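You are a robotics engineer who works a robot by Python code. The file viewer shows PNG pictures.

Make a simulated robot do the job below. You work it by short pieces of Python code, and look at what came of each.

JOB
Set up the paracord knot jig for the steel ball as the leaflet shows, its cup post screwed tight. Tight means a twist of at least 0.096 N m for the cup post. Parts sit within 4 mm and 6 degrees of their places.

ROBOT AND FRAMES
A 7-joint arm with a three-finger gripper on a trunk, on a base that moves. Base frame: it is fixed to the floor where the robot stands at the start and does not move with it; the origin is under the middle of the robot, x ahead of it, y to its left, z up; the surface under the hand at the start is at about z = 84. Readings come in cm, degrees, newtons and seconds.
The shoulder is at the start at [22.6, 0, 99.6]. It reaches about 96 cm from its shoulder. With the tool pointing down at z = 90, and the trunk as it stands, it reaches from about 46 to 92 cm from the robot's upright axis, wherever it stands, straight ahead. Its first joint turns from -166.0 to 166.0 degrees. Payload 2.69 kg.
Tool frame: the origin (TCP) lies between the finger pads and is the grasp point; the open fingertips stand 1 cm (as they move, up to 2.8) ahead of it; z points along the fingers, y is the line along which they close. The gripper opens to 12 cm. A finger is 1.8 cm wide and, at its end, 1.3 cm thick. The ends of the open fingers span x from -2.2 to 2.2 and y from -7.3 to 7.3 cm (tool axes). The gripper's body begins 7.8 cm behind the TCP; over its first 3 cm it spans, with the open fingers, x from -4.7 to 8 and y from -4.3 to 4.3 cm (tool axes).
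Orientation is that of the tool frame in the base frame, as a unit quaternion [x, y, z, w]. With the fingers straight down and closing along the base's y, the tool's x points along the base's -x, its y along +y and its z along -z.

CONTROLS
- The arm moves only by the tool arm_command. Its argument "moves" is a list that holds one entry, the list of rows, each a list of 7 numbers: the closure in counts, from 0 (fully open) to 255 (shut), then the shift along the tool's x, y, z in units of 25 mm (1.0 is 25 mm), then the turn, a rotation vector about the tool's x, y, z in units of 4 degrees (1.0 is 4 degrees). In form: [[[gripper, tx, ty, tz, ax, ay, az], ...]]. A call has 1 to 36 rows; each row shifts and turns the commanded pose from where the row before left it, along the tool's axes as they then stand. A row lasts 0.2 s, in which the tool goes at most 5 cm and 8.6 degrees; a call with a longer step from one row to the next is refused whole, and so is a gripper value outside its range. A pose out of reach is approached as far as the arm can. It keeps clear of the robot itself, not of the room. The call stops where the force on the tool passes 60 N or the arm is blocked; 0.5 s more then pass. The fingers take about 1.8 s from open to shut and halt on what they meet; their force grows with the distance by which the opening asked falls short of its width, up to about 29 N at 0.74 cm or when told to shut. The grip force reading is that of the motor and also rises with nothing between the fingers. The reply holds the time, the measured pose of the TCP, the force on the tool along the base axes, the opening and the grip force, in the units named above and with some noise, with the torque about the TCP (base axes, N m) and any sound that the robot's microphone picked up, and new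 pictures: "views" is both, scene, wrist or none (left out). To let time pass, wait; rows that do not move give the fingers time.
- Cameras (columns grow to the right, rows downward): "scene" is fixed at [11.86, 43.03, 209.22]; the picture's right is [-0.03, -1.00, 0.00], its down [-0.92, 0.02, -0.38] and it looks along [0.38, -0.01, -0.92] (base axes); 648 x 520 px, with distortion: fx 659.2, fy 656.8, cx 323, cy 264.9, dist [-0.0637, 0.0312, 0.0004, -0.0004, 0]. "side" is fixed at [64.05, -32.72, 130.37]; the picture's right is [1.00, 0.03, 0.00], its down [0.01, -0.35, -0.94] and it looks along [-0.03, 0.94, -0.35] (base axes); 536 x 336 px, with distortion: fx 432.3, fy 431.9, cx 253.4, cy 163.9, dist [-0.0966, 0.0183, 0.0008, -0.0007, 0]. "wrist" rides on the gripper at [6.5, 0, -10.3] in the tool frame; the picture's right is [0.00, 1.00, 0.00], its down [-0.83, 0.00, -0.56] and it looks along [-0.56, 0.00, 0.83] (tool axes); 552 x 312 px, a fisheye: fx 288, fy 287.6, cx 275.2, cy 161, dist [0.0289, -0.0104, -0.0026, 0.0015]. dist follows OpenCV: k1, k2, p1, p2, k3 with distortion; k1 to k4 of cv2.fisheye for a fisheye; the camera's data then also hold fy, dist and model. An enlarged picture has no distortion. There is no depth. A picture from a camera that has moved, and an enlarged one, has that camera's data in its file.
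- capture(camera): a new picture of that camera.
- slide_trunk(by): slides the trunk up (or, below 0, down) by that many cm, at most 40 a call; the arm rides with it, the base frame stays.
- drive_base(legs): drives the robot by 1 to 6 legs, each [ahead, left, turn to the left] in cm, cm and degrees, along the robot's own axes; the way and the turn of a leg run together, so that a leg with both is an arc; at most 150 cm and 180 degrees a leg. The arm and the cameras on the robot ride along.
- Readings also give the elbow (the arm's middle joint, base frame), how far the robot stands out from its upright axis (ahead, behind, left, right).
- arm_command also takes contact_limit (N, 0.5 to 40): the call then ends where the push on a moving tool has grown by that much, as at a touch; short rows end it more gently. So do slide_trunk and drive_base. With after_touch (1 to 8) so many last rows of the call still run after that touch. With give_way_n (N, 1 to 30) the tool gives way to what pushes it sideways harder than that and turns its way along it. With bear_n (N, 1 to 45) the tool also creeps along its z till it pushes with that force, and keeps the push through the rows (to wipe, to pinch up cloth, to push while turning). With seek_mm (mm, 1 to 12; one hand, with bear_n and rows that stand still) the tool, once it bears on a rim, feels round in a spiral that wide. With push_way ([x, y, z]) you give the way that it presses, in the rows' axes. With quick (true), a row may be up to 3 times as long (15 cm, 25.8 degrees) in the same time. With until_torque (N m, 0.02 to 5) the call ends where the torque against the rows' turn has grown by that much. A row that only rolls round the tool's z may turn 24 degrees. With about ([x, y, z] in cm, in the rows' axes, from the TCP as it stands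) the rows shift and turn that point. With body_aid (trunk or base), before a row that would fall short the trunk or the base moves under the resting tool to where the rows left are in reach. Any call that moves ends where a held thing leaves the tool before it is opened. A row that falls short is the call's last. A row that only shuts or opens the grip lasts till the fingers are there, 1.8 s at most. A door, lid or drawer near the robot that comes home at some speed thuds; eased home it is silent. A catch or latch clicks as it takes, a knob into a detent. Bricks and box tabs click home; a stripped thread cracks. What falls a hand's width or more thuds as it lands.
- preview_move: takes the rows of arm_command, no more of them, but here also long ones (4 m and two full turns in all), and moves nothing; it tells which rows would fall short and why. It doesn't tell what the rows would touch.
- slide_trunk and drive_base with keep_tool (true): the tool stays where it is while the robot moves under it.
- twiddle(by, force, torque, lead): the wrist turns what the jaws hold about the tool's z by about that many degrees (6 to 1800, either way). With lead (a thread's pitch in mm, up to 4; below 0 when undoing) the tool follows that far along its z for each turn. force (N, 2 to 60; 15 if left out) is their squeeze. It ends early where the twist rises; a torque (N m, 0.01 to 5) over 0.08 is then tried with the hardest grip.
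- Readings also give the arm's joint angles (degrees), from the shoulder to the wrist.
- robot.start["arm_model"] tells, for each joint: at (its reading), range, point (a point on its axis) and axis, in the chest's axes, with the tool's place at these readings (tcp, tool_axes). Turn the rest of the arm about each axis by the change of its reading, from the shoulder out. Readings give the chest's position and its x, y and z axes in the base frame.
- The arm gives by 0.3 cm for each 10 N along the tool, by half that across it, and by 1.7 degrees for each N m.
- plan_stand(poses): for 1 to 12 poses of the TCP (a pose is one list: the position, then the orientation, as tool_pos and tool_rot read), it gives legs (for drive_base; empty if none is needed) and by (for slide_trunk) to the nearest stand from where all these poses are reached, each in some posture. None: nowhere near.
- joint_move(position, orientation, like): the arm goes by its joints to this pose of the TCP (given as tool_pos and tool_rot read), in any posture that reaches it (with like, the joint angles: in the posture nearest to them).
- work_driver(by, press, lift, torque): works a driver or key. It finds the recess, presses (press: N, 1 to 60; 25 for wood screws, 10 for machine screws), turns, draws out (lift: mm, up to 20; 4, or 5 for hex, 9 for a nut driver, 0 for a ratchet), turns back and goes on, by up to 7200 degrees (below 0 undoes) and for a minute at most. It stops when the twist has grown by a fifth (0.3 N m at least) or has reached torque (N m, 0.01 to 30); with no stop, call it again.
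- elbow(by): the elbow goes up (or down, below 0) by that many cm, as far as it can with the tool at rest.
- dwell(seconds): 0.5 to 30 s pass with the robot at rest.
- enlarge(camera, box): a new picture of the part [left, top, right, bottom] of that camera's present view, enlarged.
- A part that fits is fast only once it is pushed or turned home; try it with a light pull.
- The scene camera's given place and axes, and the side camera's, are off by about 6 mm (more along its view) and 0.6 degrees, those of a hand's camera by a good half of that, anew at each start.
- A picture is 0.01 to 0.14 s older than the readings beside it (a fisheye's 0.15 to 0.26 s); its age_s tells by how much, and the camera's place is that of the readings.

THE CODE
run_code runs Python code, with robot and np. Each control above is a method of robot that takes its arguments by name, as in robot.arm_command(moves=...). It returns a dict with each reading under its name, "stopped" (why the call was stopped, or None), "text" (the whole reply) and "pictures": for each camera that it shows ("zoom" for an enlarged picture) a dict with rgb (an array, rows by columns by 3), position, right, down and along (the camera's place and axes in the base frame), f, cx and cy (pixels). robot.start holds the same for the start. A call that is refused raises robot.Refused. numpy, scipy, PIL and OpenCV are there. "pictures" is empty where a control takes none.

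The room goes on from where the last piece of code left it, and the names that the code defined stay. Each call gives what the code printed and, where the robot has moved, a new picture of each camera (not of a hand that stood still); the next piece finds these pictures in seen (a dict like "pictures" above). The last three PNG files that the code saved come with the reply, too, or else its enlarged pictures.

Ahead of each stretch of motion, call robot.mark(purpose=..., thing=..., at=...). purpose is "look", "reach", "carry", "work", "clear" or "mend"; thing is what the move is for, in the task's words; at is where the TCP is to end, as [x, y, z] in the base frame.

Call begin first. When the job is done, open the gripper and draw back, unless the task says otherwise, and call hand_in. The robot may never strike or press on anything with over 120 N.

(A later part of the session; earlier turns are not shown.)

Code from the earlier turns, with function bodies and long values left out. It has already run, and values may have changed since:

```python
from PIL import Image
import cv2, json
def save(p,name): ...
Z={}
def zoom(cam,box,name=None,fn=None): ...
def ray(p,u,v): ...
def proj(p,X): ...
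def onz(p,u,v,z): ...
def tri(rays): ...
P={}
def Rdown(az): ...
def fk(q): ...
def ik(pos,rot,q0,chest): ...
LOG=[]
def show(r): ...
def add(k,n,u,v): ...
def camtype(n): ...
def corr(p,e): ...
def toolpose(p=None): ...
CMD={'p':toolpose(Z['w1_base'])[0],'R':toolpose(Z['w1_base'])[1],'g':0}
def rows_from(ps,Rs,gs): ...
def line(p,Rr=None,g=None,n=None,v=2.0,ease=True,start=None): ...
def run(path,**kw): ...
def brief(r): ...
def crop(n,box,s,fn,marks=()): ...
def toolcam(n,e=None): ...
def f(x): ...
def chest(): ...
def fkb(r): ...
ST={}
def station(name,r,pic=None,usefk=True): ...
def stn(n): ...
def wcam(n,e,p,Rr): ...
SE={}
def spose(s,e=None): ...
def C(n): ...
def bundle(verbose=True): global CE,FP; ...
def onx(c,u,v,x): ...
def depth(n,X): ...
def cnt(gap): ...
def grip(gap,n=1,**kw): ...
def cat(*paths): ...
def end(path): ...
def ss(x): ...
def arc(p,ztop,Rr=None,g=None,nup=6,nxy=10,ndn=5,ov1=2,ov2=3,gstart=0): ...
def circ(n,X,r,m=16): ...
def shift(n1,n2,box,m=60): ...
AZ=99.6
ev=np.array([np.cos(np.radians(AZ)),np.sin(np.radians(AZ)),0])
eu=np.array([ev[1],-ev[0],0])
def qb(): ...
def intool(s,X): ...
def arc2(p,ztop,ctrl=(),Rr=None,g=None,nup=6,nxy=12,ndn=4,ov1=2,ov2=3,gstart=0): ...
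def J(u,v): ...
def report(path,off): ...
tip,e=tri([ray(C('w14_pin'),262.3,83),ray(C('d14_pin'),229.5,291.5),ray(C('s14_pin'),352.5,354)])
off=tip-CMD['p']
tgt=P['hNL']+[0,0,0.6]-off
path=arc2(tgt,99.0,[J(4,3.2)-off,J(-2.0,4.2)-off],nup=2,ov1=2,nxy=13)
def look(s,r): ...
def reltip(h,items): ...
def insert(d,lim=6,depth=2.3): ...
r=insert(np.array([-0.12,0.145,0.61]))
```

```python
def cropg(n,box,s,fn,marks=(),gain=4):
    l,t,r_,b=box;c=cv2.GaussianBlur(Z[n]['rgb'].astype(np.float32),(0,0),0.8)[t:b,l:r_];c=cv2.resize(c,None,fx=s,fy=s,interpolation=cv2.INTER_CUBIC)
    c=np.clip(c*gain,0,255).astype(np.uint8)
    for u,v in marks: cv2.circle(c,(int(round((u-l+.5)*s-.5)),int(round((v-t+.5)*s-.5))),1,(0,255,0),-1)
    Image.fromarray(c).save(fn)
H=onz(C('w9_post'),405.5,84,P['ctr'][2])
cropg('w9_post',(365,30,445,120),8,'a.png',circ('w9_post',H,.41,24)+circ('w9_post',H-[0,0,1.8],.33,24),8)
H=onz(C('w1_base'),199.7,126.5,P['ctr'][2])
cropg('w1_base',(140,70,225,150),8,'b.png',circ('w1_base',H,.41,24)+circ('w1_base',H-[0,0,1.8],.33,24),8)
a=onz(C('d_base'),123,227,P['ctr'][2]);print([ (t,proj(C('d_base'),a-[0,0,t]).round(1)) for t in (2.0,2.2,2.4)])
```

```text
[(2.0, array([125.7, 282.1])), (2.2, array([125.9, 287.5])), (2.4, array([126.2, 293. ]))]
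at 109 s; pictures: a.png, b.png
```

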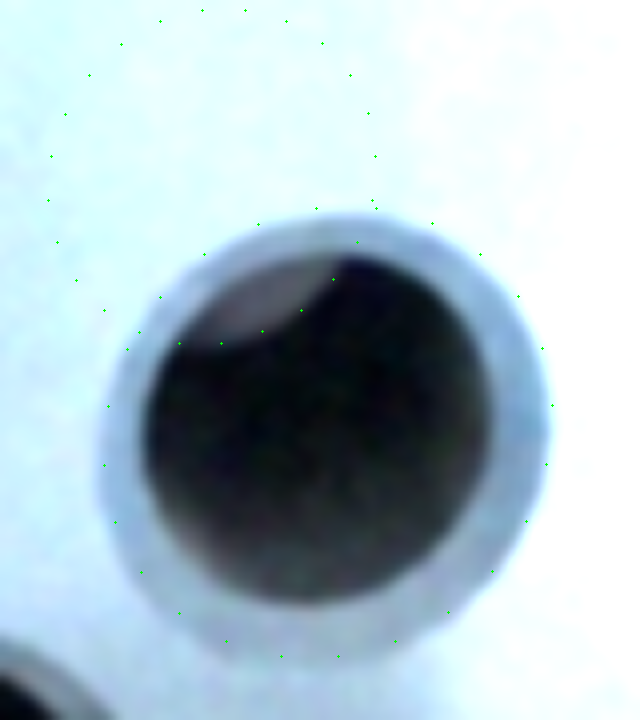

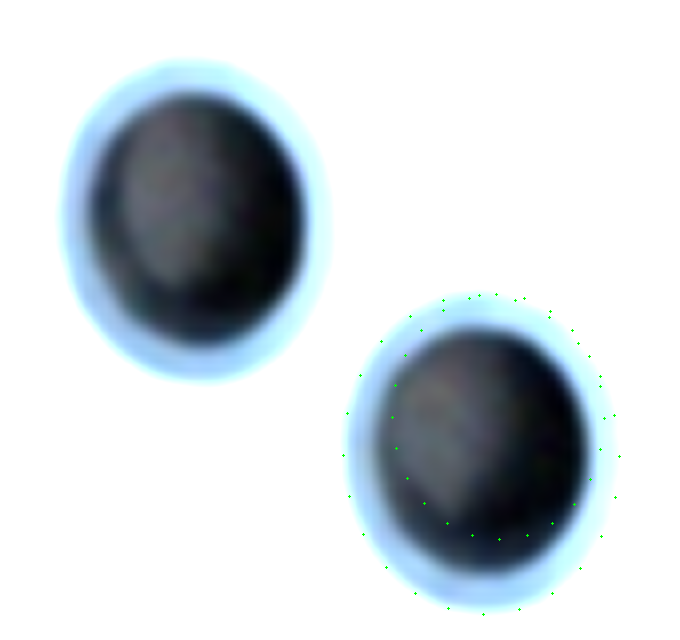

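```python
def screws(n):
    im=Z[n]['rgb'].astype(float);c=C(n);out=[]
    for k in ['scrFL','scrFR','scrNL','scrNR']:
        u,v=proj(c,P[k]);rad=0.36*c['f']/((P[k]-c['position'])@c['along']);w=int(rad*1.5+6);l,t=int(u)-w,int(v)-w
        if l<0 or t<0 or l+2*w>=im.shape[1] or t+2*w>=im.shape[0]: continue
        a=cv2.GaussianBlur(im[t:t+2*w+1,l:l+2*w+1,0],(0,0),0.7);bg=np.median(np.r_[a[0],a[-1],a[:,0],a[:,-1]]);m=(a>bg+0.4*(np.percentile(a,93)-bg)).astype(np.uint8)
        cs,_=cv2.findContours(m,cv2.RETR_EXTERNAL,cv2.CHAIN_APPROX_NONE)
        cs=[q for q in cs if len(q)>12 and q.min()>0 and q.max()<2*w]
        if not cs: continue
        q=max(cs,key=cv2.contourArea);(x,y),(A,B),_=cv2.fitEllipse(q)
        if 0.7<min(A,B)/(2*rad)<1.25 and cv2.contourArea(q)>0.9*np.pi*A*B/4:
            add(k,n,x+l,y+t);out.append((k,round(x+l-u,1),round(y+t-v,1)))
    print(n,out)
screws('w15_base');screws('w16_base')
add('hNL','w15_tip',223,227.5);add('hFL','w15_tip',474,227.5);add('hNL','w16_pin',263.5,104);add('hFL','w16_pin',414.5,104)
qb()
for s in ['13','14','15','16']: print(s,spose(s)[0],SE[s],fkb(ST[s]['r'])[0],np.degrees((spose(s)[1]*Rdown(AZ).inv()).as_rotvec()))
CMD['p']=spose('16')[0].copy()
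def next_pin(k,s):
    robot.mark(purpose='clear',thing='pin',at=CMD['p'].tolist())
    r=grip(1.4)
    tgt=P[k]-0.65*ev;tgt[2]=95.65
    path=arc(tgt,99.3,None,cnt(1.8),nup=5,nxy=10,ndn=6,ov1=1,ov2=1,gstart=5)
    robot.mark(purpose='reach',thing='pin',at=tgt.tolist())
    r=run(path)
    zoom('wrist',[225,50,335,200],f'w{s}_pin','a.png');station(s,r,Z[f'w{s}_pin'])
    zoom('scene',[283,255,353,322],f's{s}_jig','b.png')
    zoom('wrist',[0,0,200,220],f'w{s}_base');screws(f'w{s}_base')
    print(k,proj(C(f'w{s}_pin'),P[k]),proj(C(f'w{s}_pin'),P[k[:2]+'b']),ST[s]['p'],fkb(r)[0])
next_pin('p3t','17')
```

```text
w15_base [('scrFL', np.float64(-2.1), np.float64(1.2)), ('scrNL', np.float64(-0.6), np.float64(1.9))]
w16_base [('scrFL', np.float64(0.8), np.float64(0.7)), ('scrNL', np.float64(0.8), np.float64(1.1))]
13 [70.861 44.803 95.59 ] [ 0.046 -0.06   0.006  0.003  0.007 -0.009] [70.771 44.866 95.61 ] [-0.025 -0.368  0.145]
14 [70.811 44.84  98.922] [ 0.031 -0.007  0.001 -0.004 -0.017 -0.001] [70.752 44.912 98.941] [-0.079 -0.35   0.204]
15 [54.756 44.353 97.94 ] [ 0.008  0.039  0.014  0.027 -0.017 -0.032] [54.729 44.398 97.945] [-0.108  0.102  0.228]
16 [54.849 44.146 95.56 ] [-0.038  0.013 -0.009  0.007  0.011 -0.018] [54.838 44.199 95.547] [0.003 0.065 0.235]
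t: 109.8
tool_pos: [54.93, 44.08, 95.61]
wrist_force: [0.1, -0.4, 0.9]
mean force: [0.19, 0.39, 0.35]
moment: [-0.01, 0.01, 0.0]
finger_gap: 1.4
grip_force: 0.0
joint angles: [36.0, 110.1, -64.9, 127.0, -58.8, 96.5, -2.4]
joints allow a turn about the tool's z of: [180.0, -180.0]
TCP(cam) [54.894 44.111 95.539] cmd [54.849 44.146 95.56 ] rot err deg (base) [-0.09  0.02  0.29]
t: 113.9
tool_pos: [70.46, 48.37, 95.72]
wrist_force: [0.7, -0.6, -0.4]
moment: [-0.01, 0.02, 0.0]
finger_gap: 1.8
grip_force: 0.0
joint angles: [24.3, 108.4, -76.4, 98.3, -69.5, 100.1, -21.7]
joints allow a turn about the tool's z of: [200.0, -150.0]
TCP(cam) [70.437 48.431 95.655] cmd [70.282 48.372 95.65 ] rot err deg (base) [-0.04 -0.02  0.36]
w17_base [('scrFL', np.float64(1.5), np.float64(-0.3)), ('scrFR', np.float64(2.0), np.float64(-0.5)), ('scrNL', np.float64(1.8), np.float64(0.4))]
p3t [255.163 357.091] [255.229 105.623] [70.442 48.421 95.664] [70.428 48.463 95.618]
at 114 s; pictures: scene, wrist, side, a.png, b.png
```

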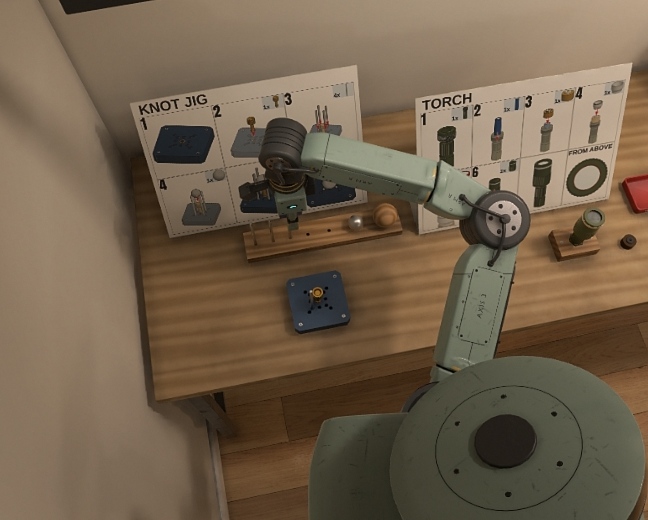

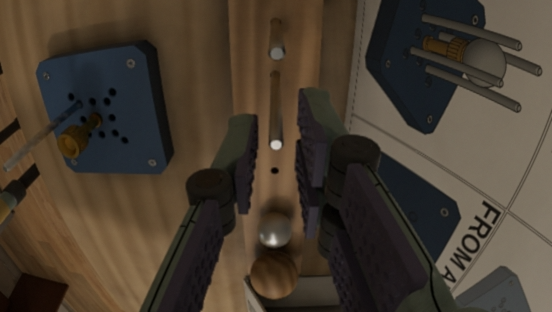

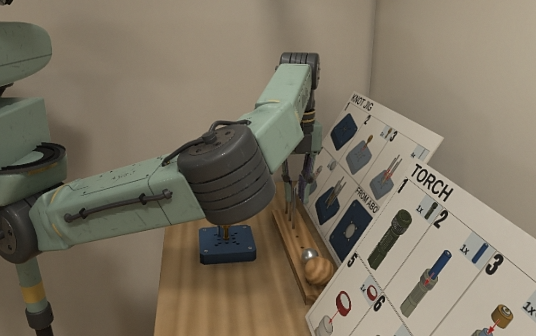

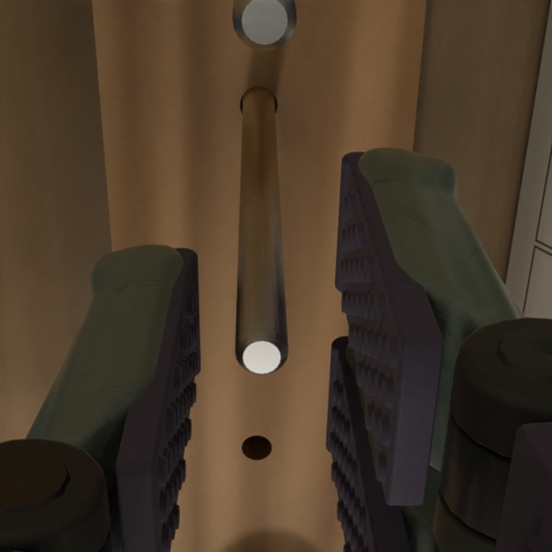

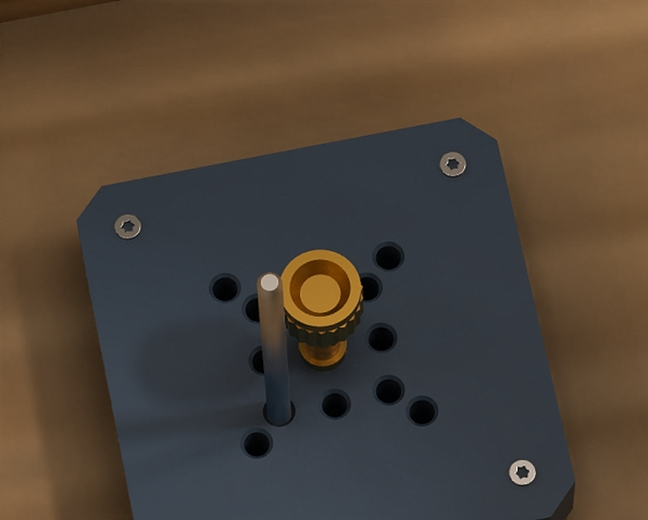

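```python
print('placed top offset',onz(C('s17_jig'),269.5,281.7,96.03)-P['hNL'])
def take(k,s,top,bot,s2):
    add(k,f'w{s}_pin',*top);add(k[:2]+'b',f'w{s}_pin',*bot);qb()
    t=intool(s,onz(C(f'w{s}_pin'),*top,P[k][2]));print('pin in tool',t,intool(s,P[k[:2]+'b']))
    CMD['p']=spose(s)[0].copy()
    tgt=CMD['p']+(t[0]-0.645)*ev+0.8*t[1]*eu
    robot.mark(purpose='reach',thing='pin',at=tgt.tolist())
    r=run(([tgt,tgt],[CMD['R']]*2,[cnt(1.3),cnt(0.05)]))
    zoom('wrist',[225,50,335,200],f'w{s2}_pin','a.png');station(s2,r,Z[f'w{s2}_pin'])
    zoom('wrist',[0,0,200,220],f'w{s2}_base');screws(f'w{s2}_base')
take('p3t','17',(261.7,357),(258.5,104.5),'18')
```

```text
placed top offset [-0.01   0.003  9.214]
pin in tool [ 0.629 -0.09  -0.281] [ 0.656 -0.097  9.11 ]
t: 115.1
tool_pos: [70.42, 48.33, 95.69]
wrist_force: [0.2, -0.3, 0.0]
moment: [-0.01, 0.01, 0.01]
finger_gap: 0.59
grip_force: 28.0
joint angles: [24.4, 108.5, -76.4, 98.5, -69.4, 100.0, -21.2]
joints allow a turn about the tool's z of: [200.0, -150.0]
TCP(cam) [70.402 48.262 95.556] cmd [70.312 48.382 95.667] rot err deg (base) [-0.05 -0.03 -0.07]
w18_base [('scrFL', np.float64(-0.5), np.float64(0.7)), ('scrFR', np.float64(0.1), np.float64(0.6)), ('scrNL', np.float64(-0.5), np.float64(1.1))]
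at 115 s; pictures: scene, wrist, side, a.png
```

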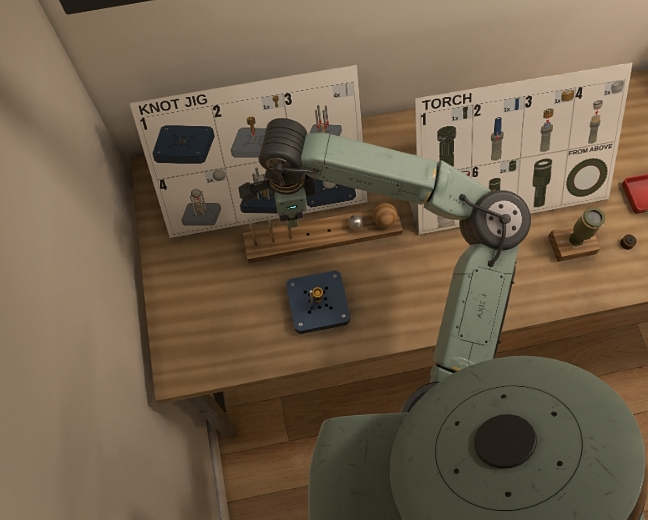

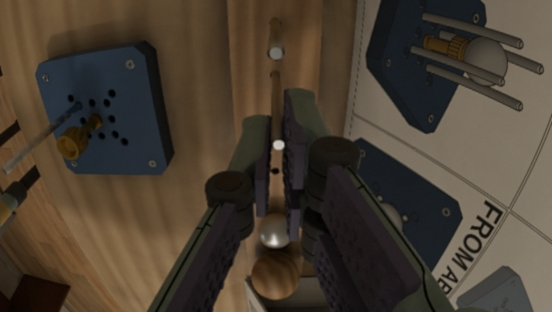

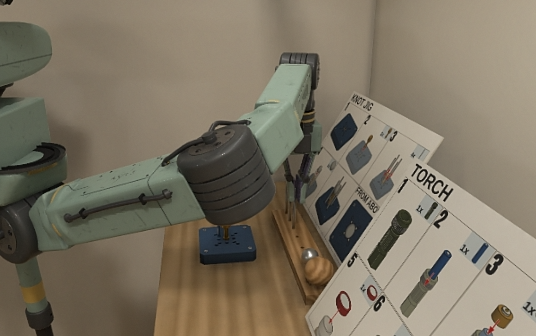

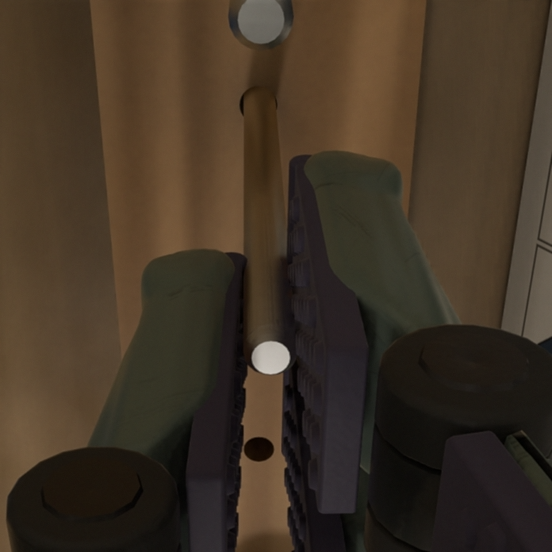

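```python
def carry(k,s,h,ctrl,s2,bias=(0,0,0),nxy=13):
    qb();CMD['p']=spose(s)[0].copy()
    off=P[k[:2]+'b']-[0,0,1.6]-CMD['p'];print('off',off)
    tgt=P[h]+[0,0,0.6]-off+bias
    path=arc2(tgt,99.1,[J(*c)-off for c in ctrl],nup=6,ov1=1,nxy=nxy)
    report(path,off)
    robot.mark(purpose='carry',thing='pin',at=tgt.tolist())
    r=run(path);look(s2,r);screws(f'w{s2}_base')
    for n in [f'w{s2}_tip',f'd{s2}_z',f's{s2}_z']: print(n,proj(C(n),P[h]))
carry('p3t','18','hNR',[(5,-3.8),(-2,-4.3)],'19')
```

```text
off [ -0.229   0.67  -10.654]
[[14.53, 2.87, 84.96], [14.53, 2.87, 85.22], [14.53, 2.87, 85.87], [14.53, 2.87, 86.7], [14.53, 2.87, 87.54], [14.53, 2.87, 88.19], [14.05, 2.54, 88.45], [12.74, 1.67, 88.45], [10.82, 0.49, 88.45], [8.52, -0.74, 88.45], [6.11, -1.82, 88.45], [3.81, -2.6, 88.45], [1.83, -3.02, 88.45], [0.31, -3.07, 88.45], [-0.7, -2.82, 88.45], [-1.24, -2.4, 88.45], [-1.42, -1.93, 88.28], [-1.42, -1.57, 87.92], [-1.4, -1.42, 87.55], [-1.4, -1.42, 87.39]]
min dist to post axis 1.9963543690252594
t: 119.3
tool_pos: [55.23, 41.43, 98.1]
wrist_force: [0.4, 0.8, -1.1]
moment: [-0.01, -0.01, -0.01]
finger_gap: 0.59
grip_force: 28.1
joint angles: [40.8, 111.0, -60.8, 126.2, -55.6, 99.0, -5.6]
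joints allow a turn about the tool's z of: [180.0, -170.0]
TCP(cam) [55.19  41.594 98.047] cmd [55.399 41.48  98.042] rot err deg (base) [ 0.03  0.02 -0.1 ]
[55.21  41.555 98.06 ] [55.211 41.64  98.032]
w19_base [('scrFL', np.float64(-0.3), np.float64(0.3)), ('scrFR', np.float64(0.4), np.float64(0.5)), ('scrNL', np.float64(-0.7), np.float64(0.3)), ('scrNR', np.float64(0.2), np.float64(1.7))]
w19_tip [222.92  223.432]
d19_z [180.066 280.105]
s19_z [430.189 363.036]
at 119 s; pictures: scene, wrist, side, a.png, b.png, c.png
```

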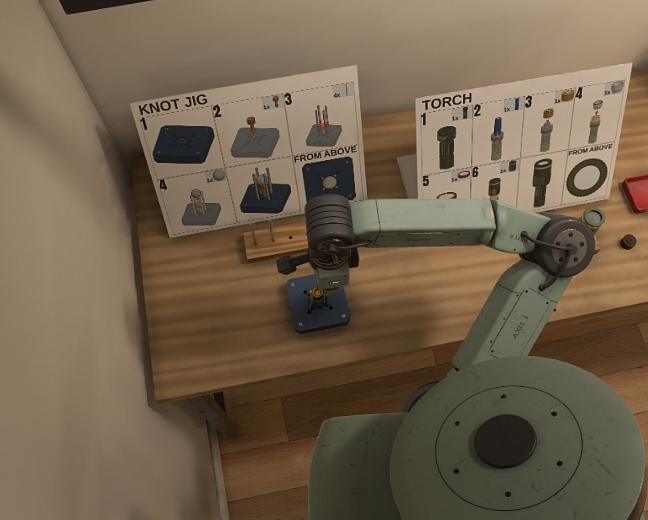

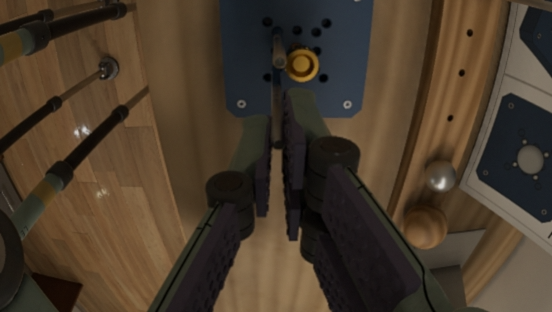

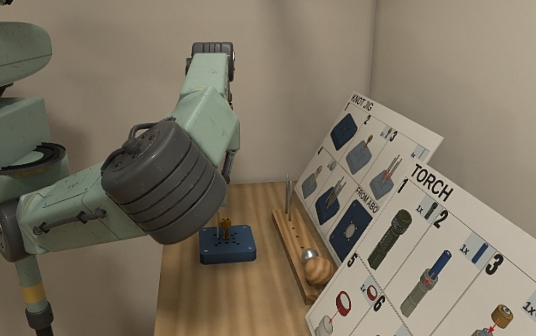

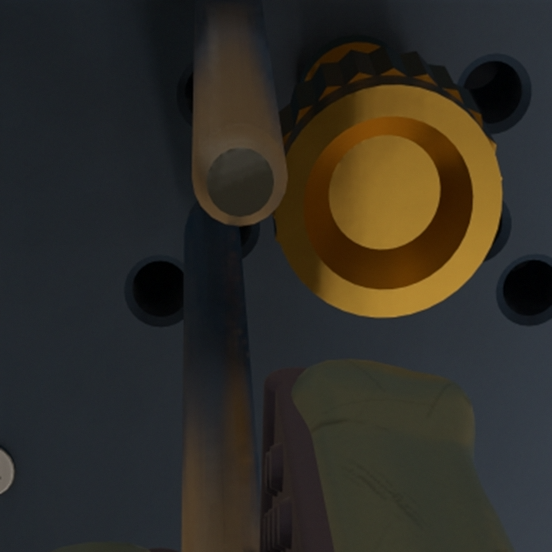

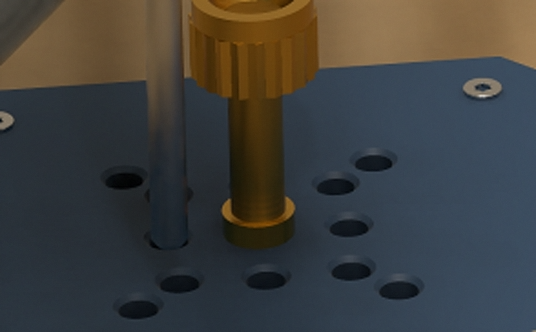

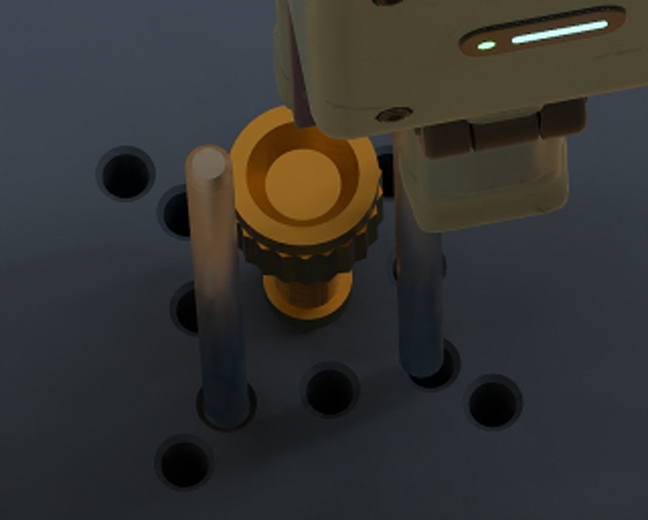

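```python
X=reltip('hNR',[('d19_z',(169.7,242.5),(180.5,280),'hNR'),('s19_z',(421.5,360),(430.5,364),'hNR')])
print(proj(C('w19_tip'),X))
```

```text
d19_z resid [-0.4  0.1]
s19_z resid [-0.3 -1. ]
tip-hole [-0.166  0.122  0.627] uv -0.143429554316254 0.14771451745070993 [0.006 0.006]
[210.392 225.504]
at 119 s; pictures: a.png, b.png
```

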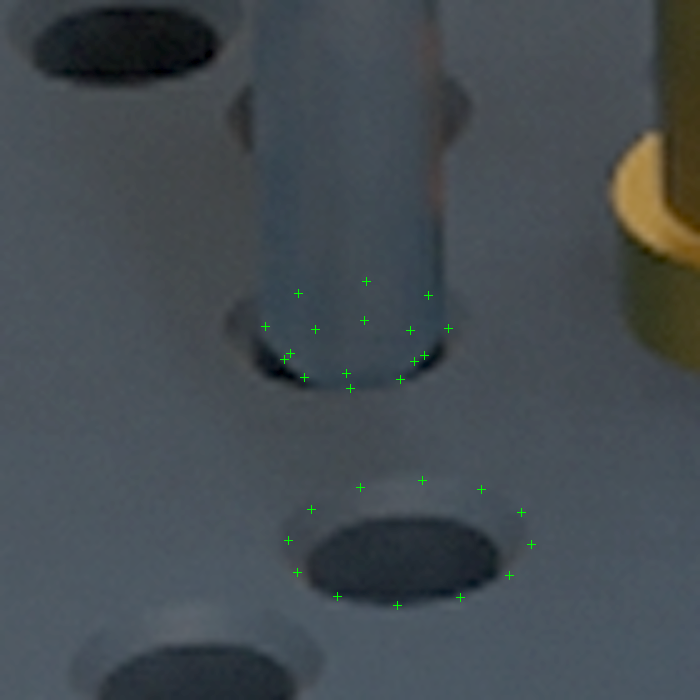

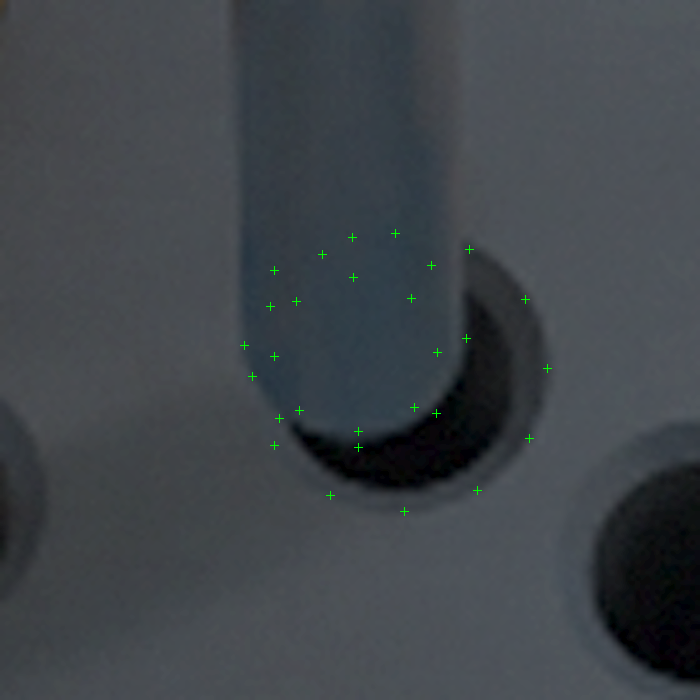

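```python
r=insert(np.array([-0.165,0.122,0.64]),lim=5)
look('20',r);screws('w20_base')
zoom('wrist',[225,30,335,200],'w20_pin','a.png')
```

```text
t: 123.2
tool_pos: [55.4, 41.36, 95.73]
wrist_force: [0.4, -0.3, 0.3]
moment: [0.04, 0.0, -0.01]
finger_gap: 0.59
grip_force: 28.1
joint angles: [41.3, 109.3, -63.5, 128.6, -58.3, 97.1, -5.4]
joints allow a turn about the tool's z of: [180.0, -170.0]
stopped in row 17: the force on the tool changed by as much as was asked; the commanded pose now lies on the row's line, as far along as the tool got
TCP(cam) [55.418 41.314 95.574] cmd [55.564 41.358 95.102] rot err deg (base) [ 0.07 -0.09 -0.02]
depth 1.8032634131701433
[55.403 41.361 95.631] [55.39  41.411 95.589]
w20_base [('scrFL', np.float64(1.2), np.float64(1.1)), ('scrFR', np.float64(1.6), np.float64(1.0)), ('scrNL', np.float64(0.8), np.float64(1.4)), ('scrNR', np.float64(1.5), np.float64(2.3))]
at 123 s; pictures: scene, wrist, side, b.png, c.png, a.png
```

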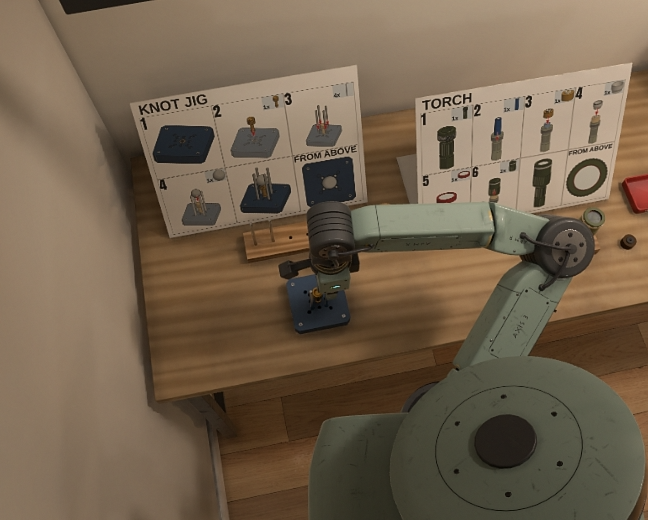

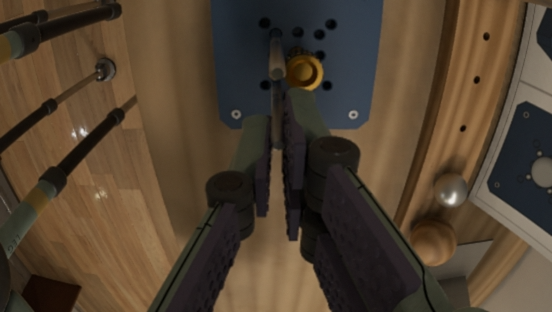

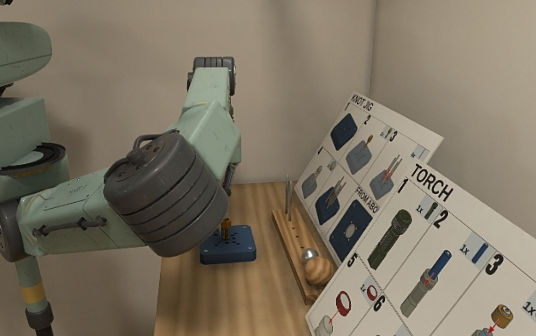

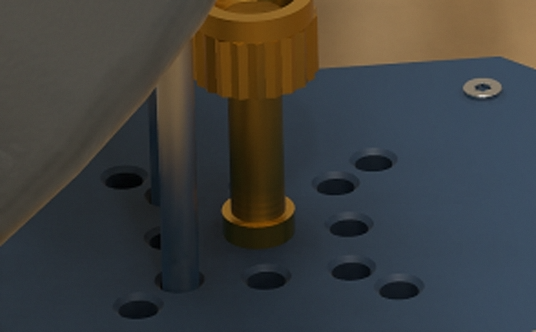

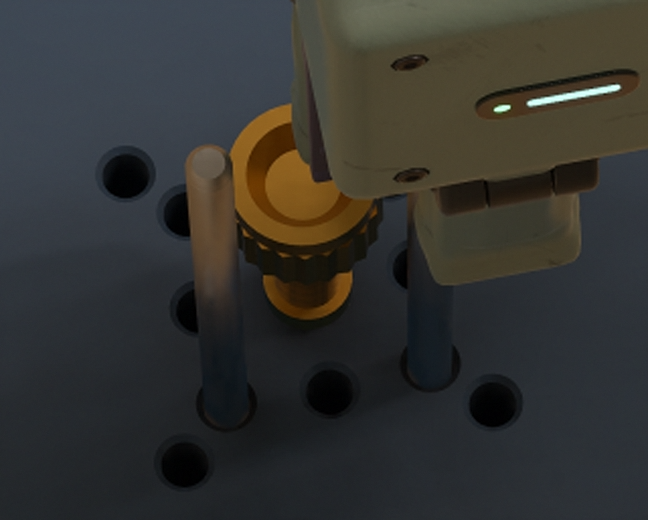

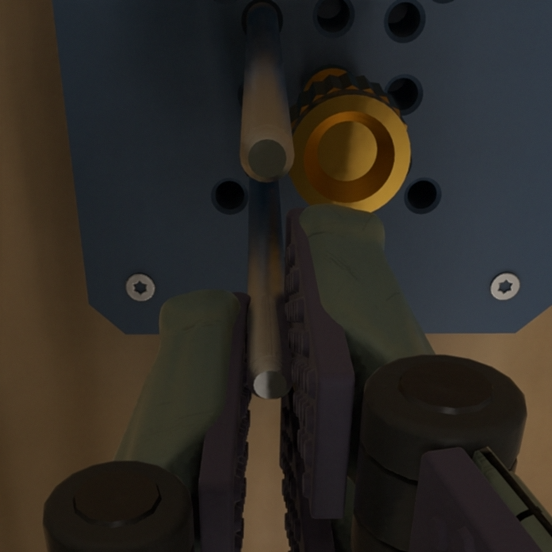

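```python
qb();CMD['p']=spose('20')[0].copy()
def next_pin(k,s):
    robot.mark(purpose='clear',thing='pin',at=CMD['p'].tolist())
    r=grip(1.4)
    tgt=P[k]-0.65*ev-0.08*eu;tgt[2]=95.65
    path=arc(tgt,99.3,None,cnt(1.8),nup=5,nxy=11,ndn=6,ov1=1,ov2=1,gstart=5)
    robot.mark(purpose='reach',thing='pin',at=tgt.tolist())
    r=run(path)
    zoom('wrist',[225,50,335,200],f'w{s}_pin','a.png');station(s,r,Z[f'w{s}_pin'])
    zoom('scene',[283,255,353,322],f's{s}_jig','b.png')
    zoom('wrist',[0,0,200,220],f'w{s}_base');screws(f'w{s}_base')
    print(k,proj(C(f'w{s}_pin'),P[k]),proj(C(f'w{s}_pin'),P[k[:2]+'b']),ST[s]['p'],fkb(r)[0])
next_pin('p2t','21')
```

```text
t: 123.7
tool_pos: [55.4, 41.35, 95.73]
wrist_force: [0.7, 0.2, -0.7]
mean force: [-0.09, 0.28, 0.39]
moment: [-0.02, 0.02, -0.01]
finger_gap: 1.38
grip_force: 0.1
joint angles: [41.3, 109.3, -63.5, 128.6, -58.3, 97.1, -5.4]
joints allow a turn about the tool's z of: [180.0, -170.0]
TCP(cam) [55.417 41.314 95.573] cmd [55.368 41.382 95.614] rot err deg (base) [ 0.08 -0.08 -0.02]
t: 128.0
tool_pos: [69.77, 51.82, 95.65]
wrist_force: [-0.2, 0.8, -0.3]
moment: [0.03, -0.01, -0.01]
finger_gap: 1.78
grip_force: 0.0
joint angles: [19.4, 110.2, -78.7, 95.9, -68.5, 98.4, -19.2]
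joints allow a turn about the tool's z of: [190.0, -150.0]
TCP(cam) [69.706 51.921 95.626] cmd [69.602 51.926 95.65 ] rot err deg (base) [-0.05 -0.03 -0.03]
w21_base [('scrFL', np.float64(0.9), np.float64(0.1)), ('scrFR', np.float64(1.1), np.float64(-0.1))]
p2t [266.352 354.702] [261.446 103.874] [69.723 51.912 95.627] [69.694 51.995 95.603]
at 128 s; pictures: scene, wrist, side, a.png, b.png
```

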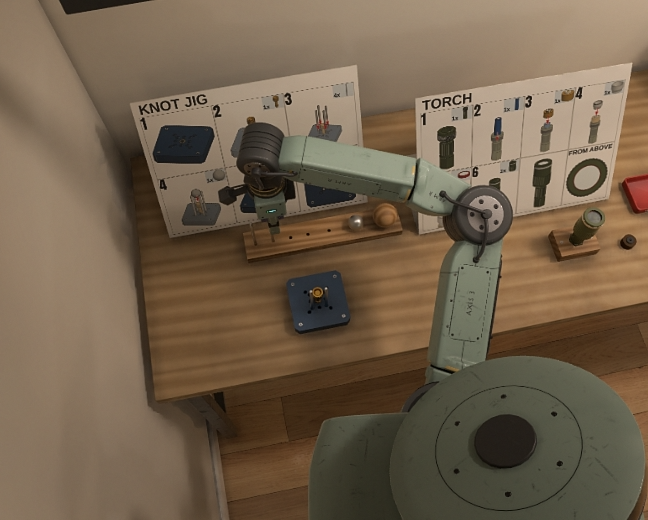

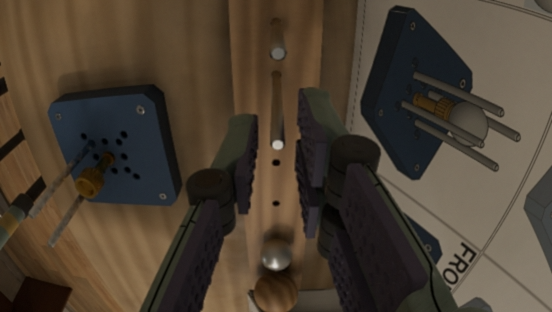

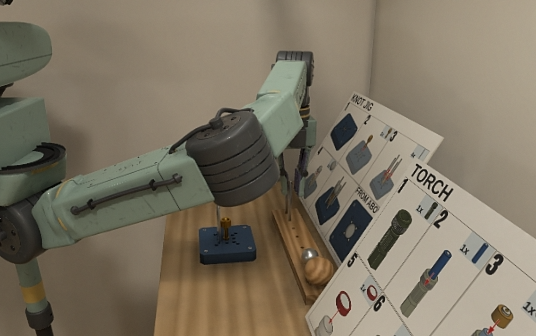

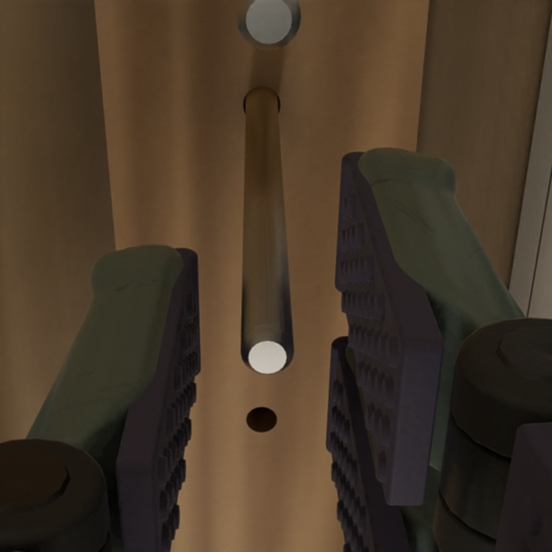

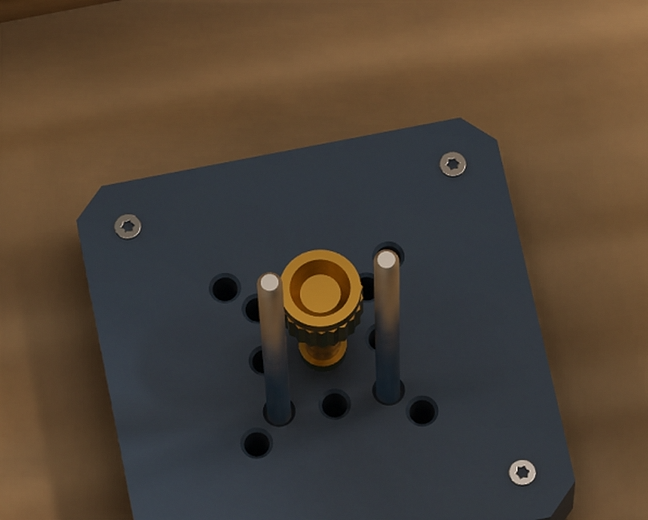

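```python
print('placed top offset',onz(C('s21_jig'),386.5,259.5,96.03)-P['hNR'])
add('p2t','w21_pin',267.5,357);add('p2b','w21_pin',262,104.5);add('p1t','w21_pin',269,20)
print(intool('21',onz(C('w21_pin'),267.5,357,P['p2t'][2])))
robot.mark(purpose='reach',thing='pin',at=CMD['p'].tolist())
r=grip(0.05)
assert 0.54<r['finger_gap']<0.66
zoom('wrist',[225,50,335,200],'w22_pin');station('22',r,Z['w22_pin'])
zoom('wrist',[0,0,200,220],'w22_base');screws('w22_base')
carry('p2t','22','hFL',[],'23',bias=np.array([0.13,-0.11,0]),nxy=10)
```

```text
placed top offset [-0.019  0.001  9.233]
[ 0.654 -0.026 -0.328]
t: 129.0
tool_pos: [69.77, 51.82, 95.64]
wrist_force: [0.0, 0.4, -0.8]
mean force: [0.12, -0.19, 0.32]
moment: [-0.01, -0.01, 0.0]
finger_gap: 0.6
grip_force: 27.3
joint angles: [19.4, 110.2, -78.7, 95.9, -68.5, 98.4, -19.2]
joints allow a turn about the tool's z of: [190.0, -150.0]
TCP(cam) [69.716 51.922 95.616] cmd [69.602 51.926 95.65 ] rot err deg (base) [-0.05 -0.03 -0.03]
w22_base [('scrFL', np.float64(-1.5), np.float64(0.4)), ('scrFR', np.float64(-0.7), np.float64(0.4))]
off [ -0.207   0.659 -10.63 ]
[[14.52, 6.47, 84.98], [14.52, 6.47, 85.24], [14.52, 6.47, 85.88], [14.52, 6.47, 86.72], [14.52, 6.47, 87.56], [14.52, 6.47, 88.21], [14.16, 6.33, 88.47], [13.17, 5.93, 88.47], [11.71, 5.35, 88.47], [9.95, 4.64, 88.47], [8.02, 3.87, 88.47], [6.1, 3.11, 88.47], [4.33, 2.4, 88.47], [2.87, 1.82, 88.3], [1.89, 1.42, 87.93], [1.52, 1.28, 87.56], [1.52, 1.28, 87.39]]
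min dist to post axis 1.9871430026089736
t: 132.6
tool_pos: [57.63, 44.56, 98.11]
wrist_force: [-0.3, 0.2, -0.1]
moment: [-0.03, 0.01, -0.02]
finger_gap: 0.6
grip_force: 27.7
joint angles: [35.2, 112.3, -65.0, 120.3, -58.0, 98.4, -6.8]
joints allow a turn about the tool's z of: [180.0, -170.0]
TCP(cam) [57.599 44.621 98.027] cmd [57.811 44.636 98.024] rot err deg (base) [ 0.01  0.06 -0.13]
[57.624 44.626 98.076] [57.644 44.696 98.092]
w23_base [('scrFL', np.float64(-1.6), np.float64(-0.3)), ('scrNL', np.float64(-0.8), np.float64(-0.2)), ('scrNR', np.float64(-0.2), np.float64(0.1))]
w23_tip [216.552 204.699]
d23_z [335.842 183.621]
s23_z [186.691 211.476]
at 133 s; pictures: scene, wrist, side, a.png, b.png, c.png
```

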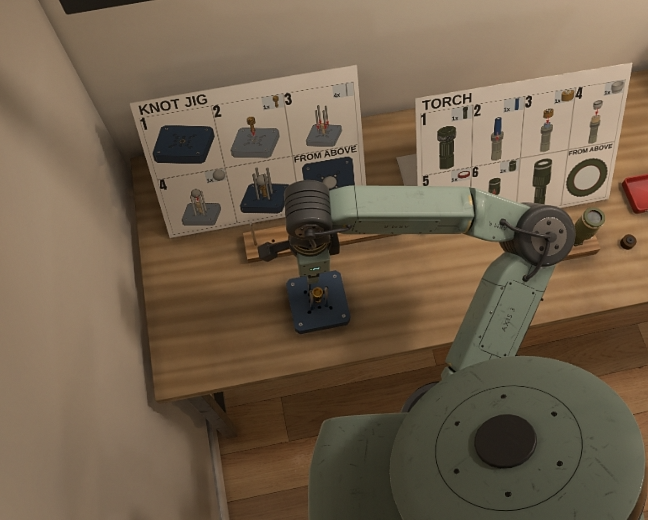

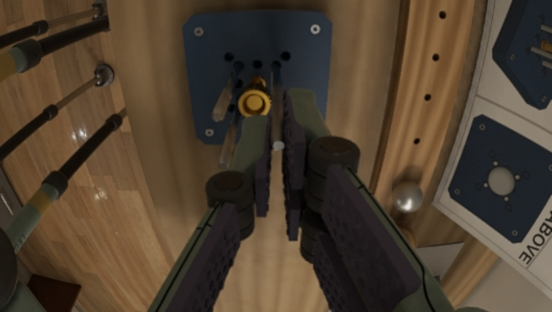

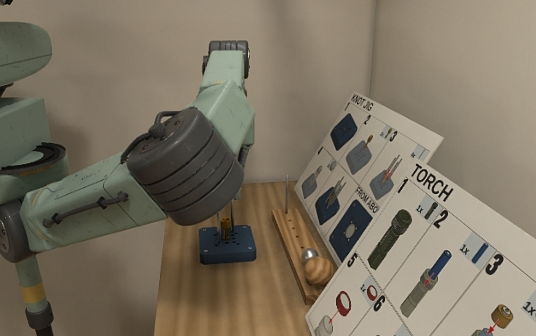

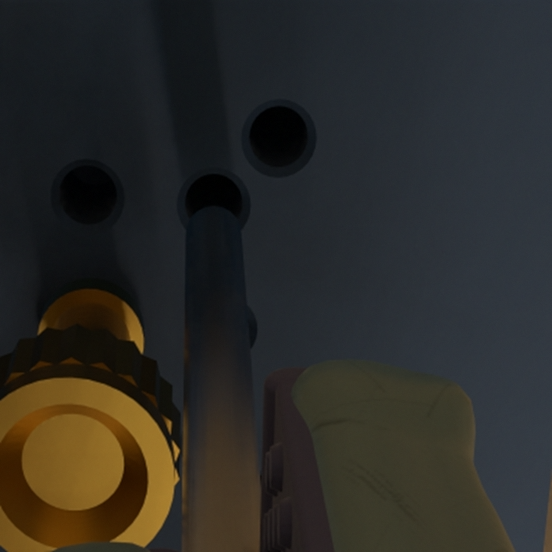

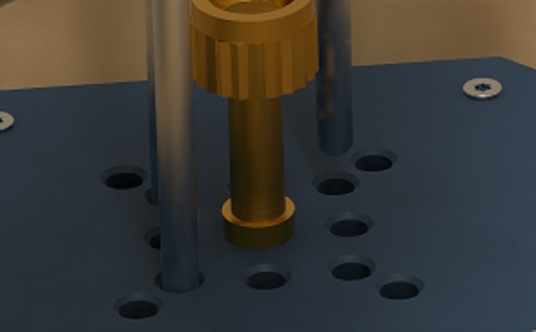

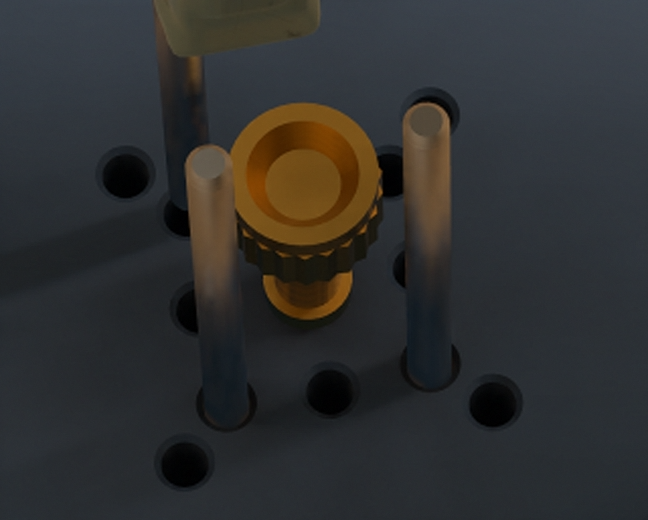

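```python
X=reltip('hFL',[('w23_tip',(214,231),(214,204.5),'hFL'),('d23_z',(335.3,148),(335.3,183.5),'hFL'),('s23_z',(189.5,192),(186.7,212),'hFL')])
```

```text
w23_tip resid [2.6 0.2]
d23_z resid [0.5 0.1]
s23_z resid [-0.  -0.5]
tip-hole [ 0.017 -0.076  0.726] uv 0.0038699454718562174 -0.07769990342769247 [0.016 0.006 0.017]
at 133 s; pictures: a.png, b.png, c.png
```

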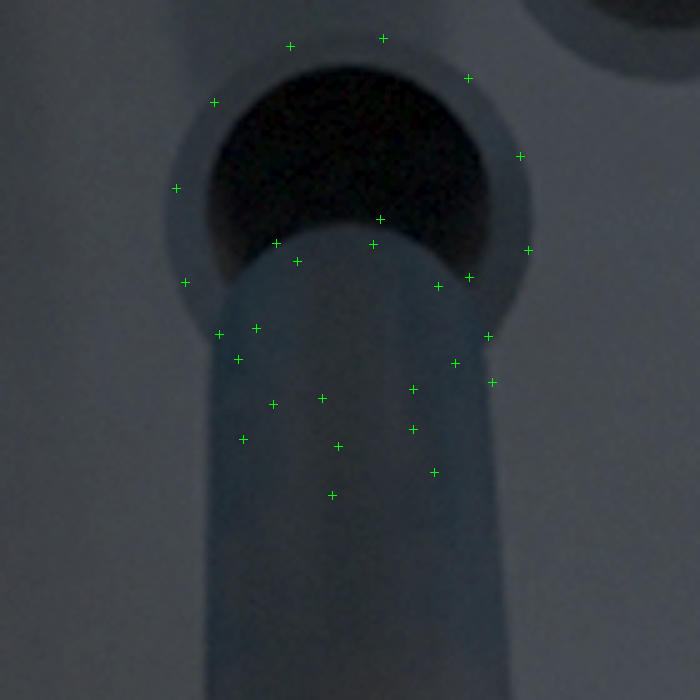

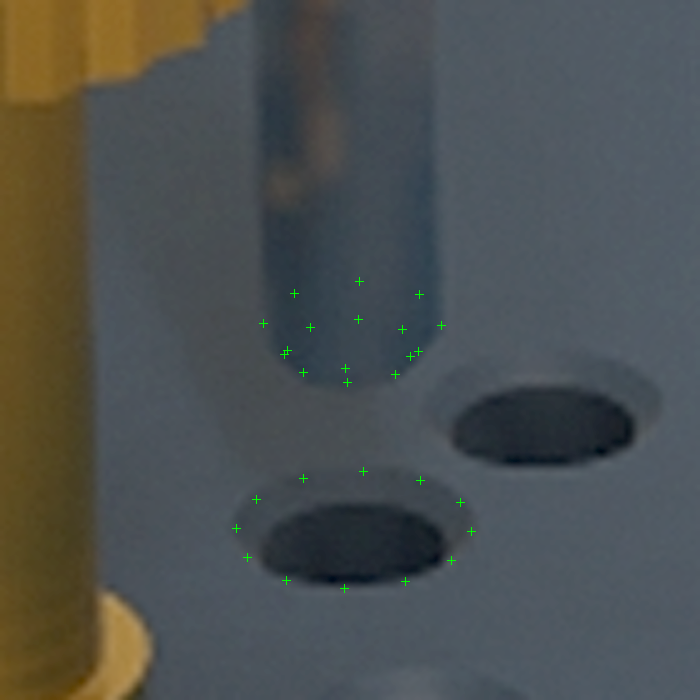

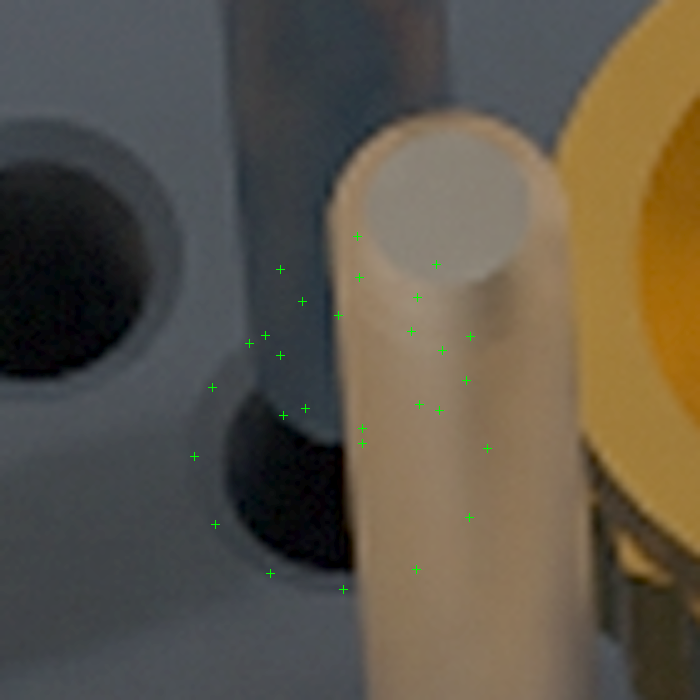

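```python
r=insert(np.array([0.015,-0.08,0.71]),lim=5)
look('24',r);screws('w24_base')
zoom('wrist',[195,40,345,200],'w24_pin','a.png')
```

```text
t: 136.5
tool_pos: [57.72, 44.77, 95.59]
wrist_force: [-1.3, 0.1, 0.7]
moment: [0.02, 0.03, -0.01]
finger_gap: 0.6
grip_force: 28.1
joint angles: [35.1, 110.9, -67.7, 122.6, -60.4, 96.1, -6.1]
joints allow a turn about the tool's z of: [180.0, -170.0]
stopped in row 17: the force on the tool changed by as much as was asked; the commanded pose now lies on the row's line, as far along as the tool got
TCP(cam) [57.653 44.801 95.619] cmd [57.796 44.716 95.014] rot err deg (base) [ 0.01  0.03 -0.06]
depth 1.7851111063096505
[57.668 44.809 95.602] [57.63  44.856 95.596]
w24_base [('scrFL', np.float64(0.2), np.float64(-1.1)), ('scrNL', np.float64(-0.4), np.float64(-0.8))]
at 136 s; pictures: scene, wrist, side, b.png, c.png, a.png
```

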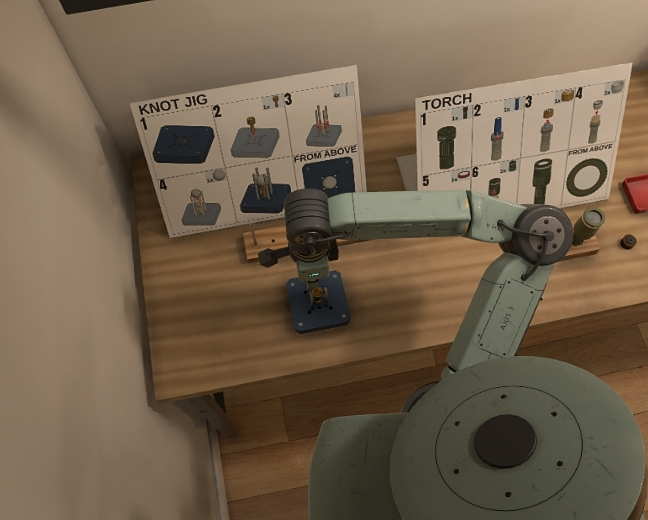

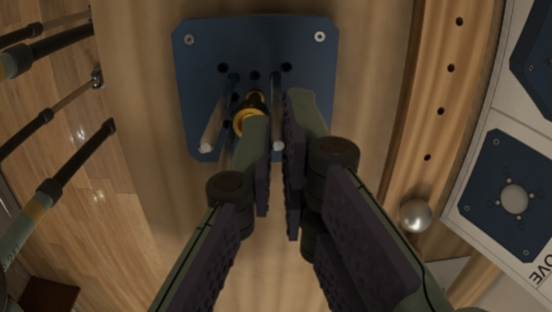

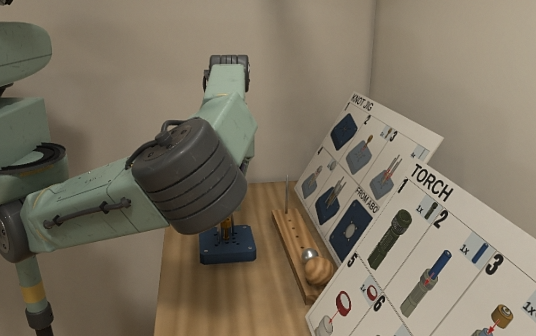

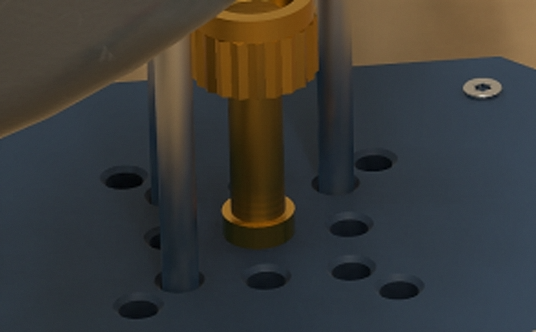

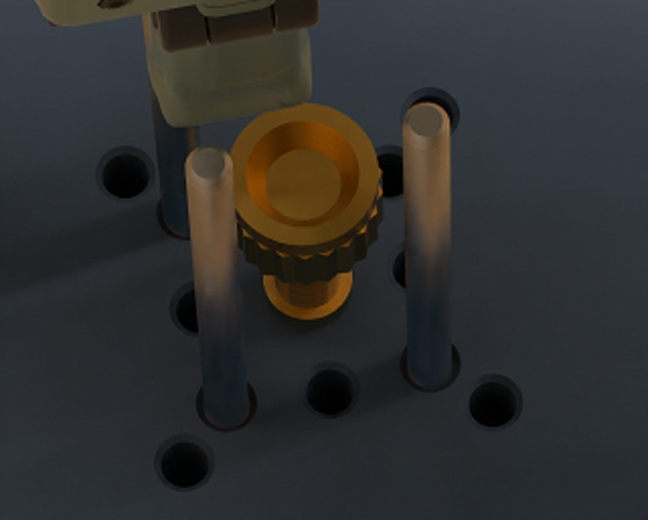

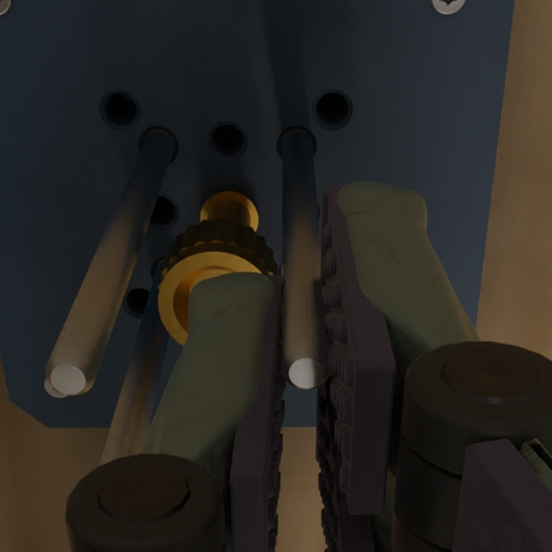

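```python
qb();CMD['p']=spose('24')[0].copy()
next_pin('p1t','25')
```

```text
t: 137.0
tool_pos: [57.84, 44.74, 95.61]
wrist_force: [-0.1, -0.7, -0.1]
mean force: [-0.24, -0.21, 0.1]
moment: [0.01, 0.0, 0.02]
finger_gap: 1.4
grip_force: 0.1
joint angles: [35.1, 110.8, -67.8, 122.5, -60.5, 96.2, -6.2]
joints allow a turn about the tool's z of: [180.0, -170.0]
TCP(cam) [57.657 44.763 95.511] cmd [57.67  44.788 95.598] rot err deg (base) [ 0.08  0.04 -0.08]
t: 141.5
tool_pos: [69.17, 55.3, 95.69]
wrist_force: [0.0, 0.1, 0.1]
moment: [-0.02, 0.01, 0.04]
finger_gap: 1.78
grip_force: 0.1
joint angles: [14.2, 111.3, -80.6, 92.8, -68.1, 97.7, -17.4]
joints allow a turn about the tool's z of: [190.0, -150.0]
TCP(cam) [68.993 55.253 95.72 ] cmd [68.977 55.476 95.65 ] rot err deg (base) [ 0.19 -0.05 -0.08]
w25_base [('scrFL', np.float64(-0.6), np.float64(0.9))]
p1t [271.256 340.856] [263.382  96.102] [69.067 55.316 95.699] [69.039 55.394 95.687]
at 141 s; pictures: scene, wrist, side, a.png, b.png
```

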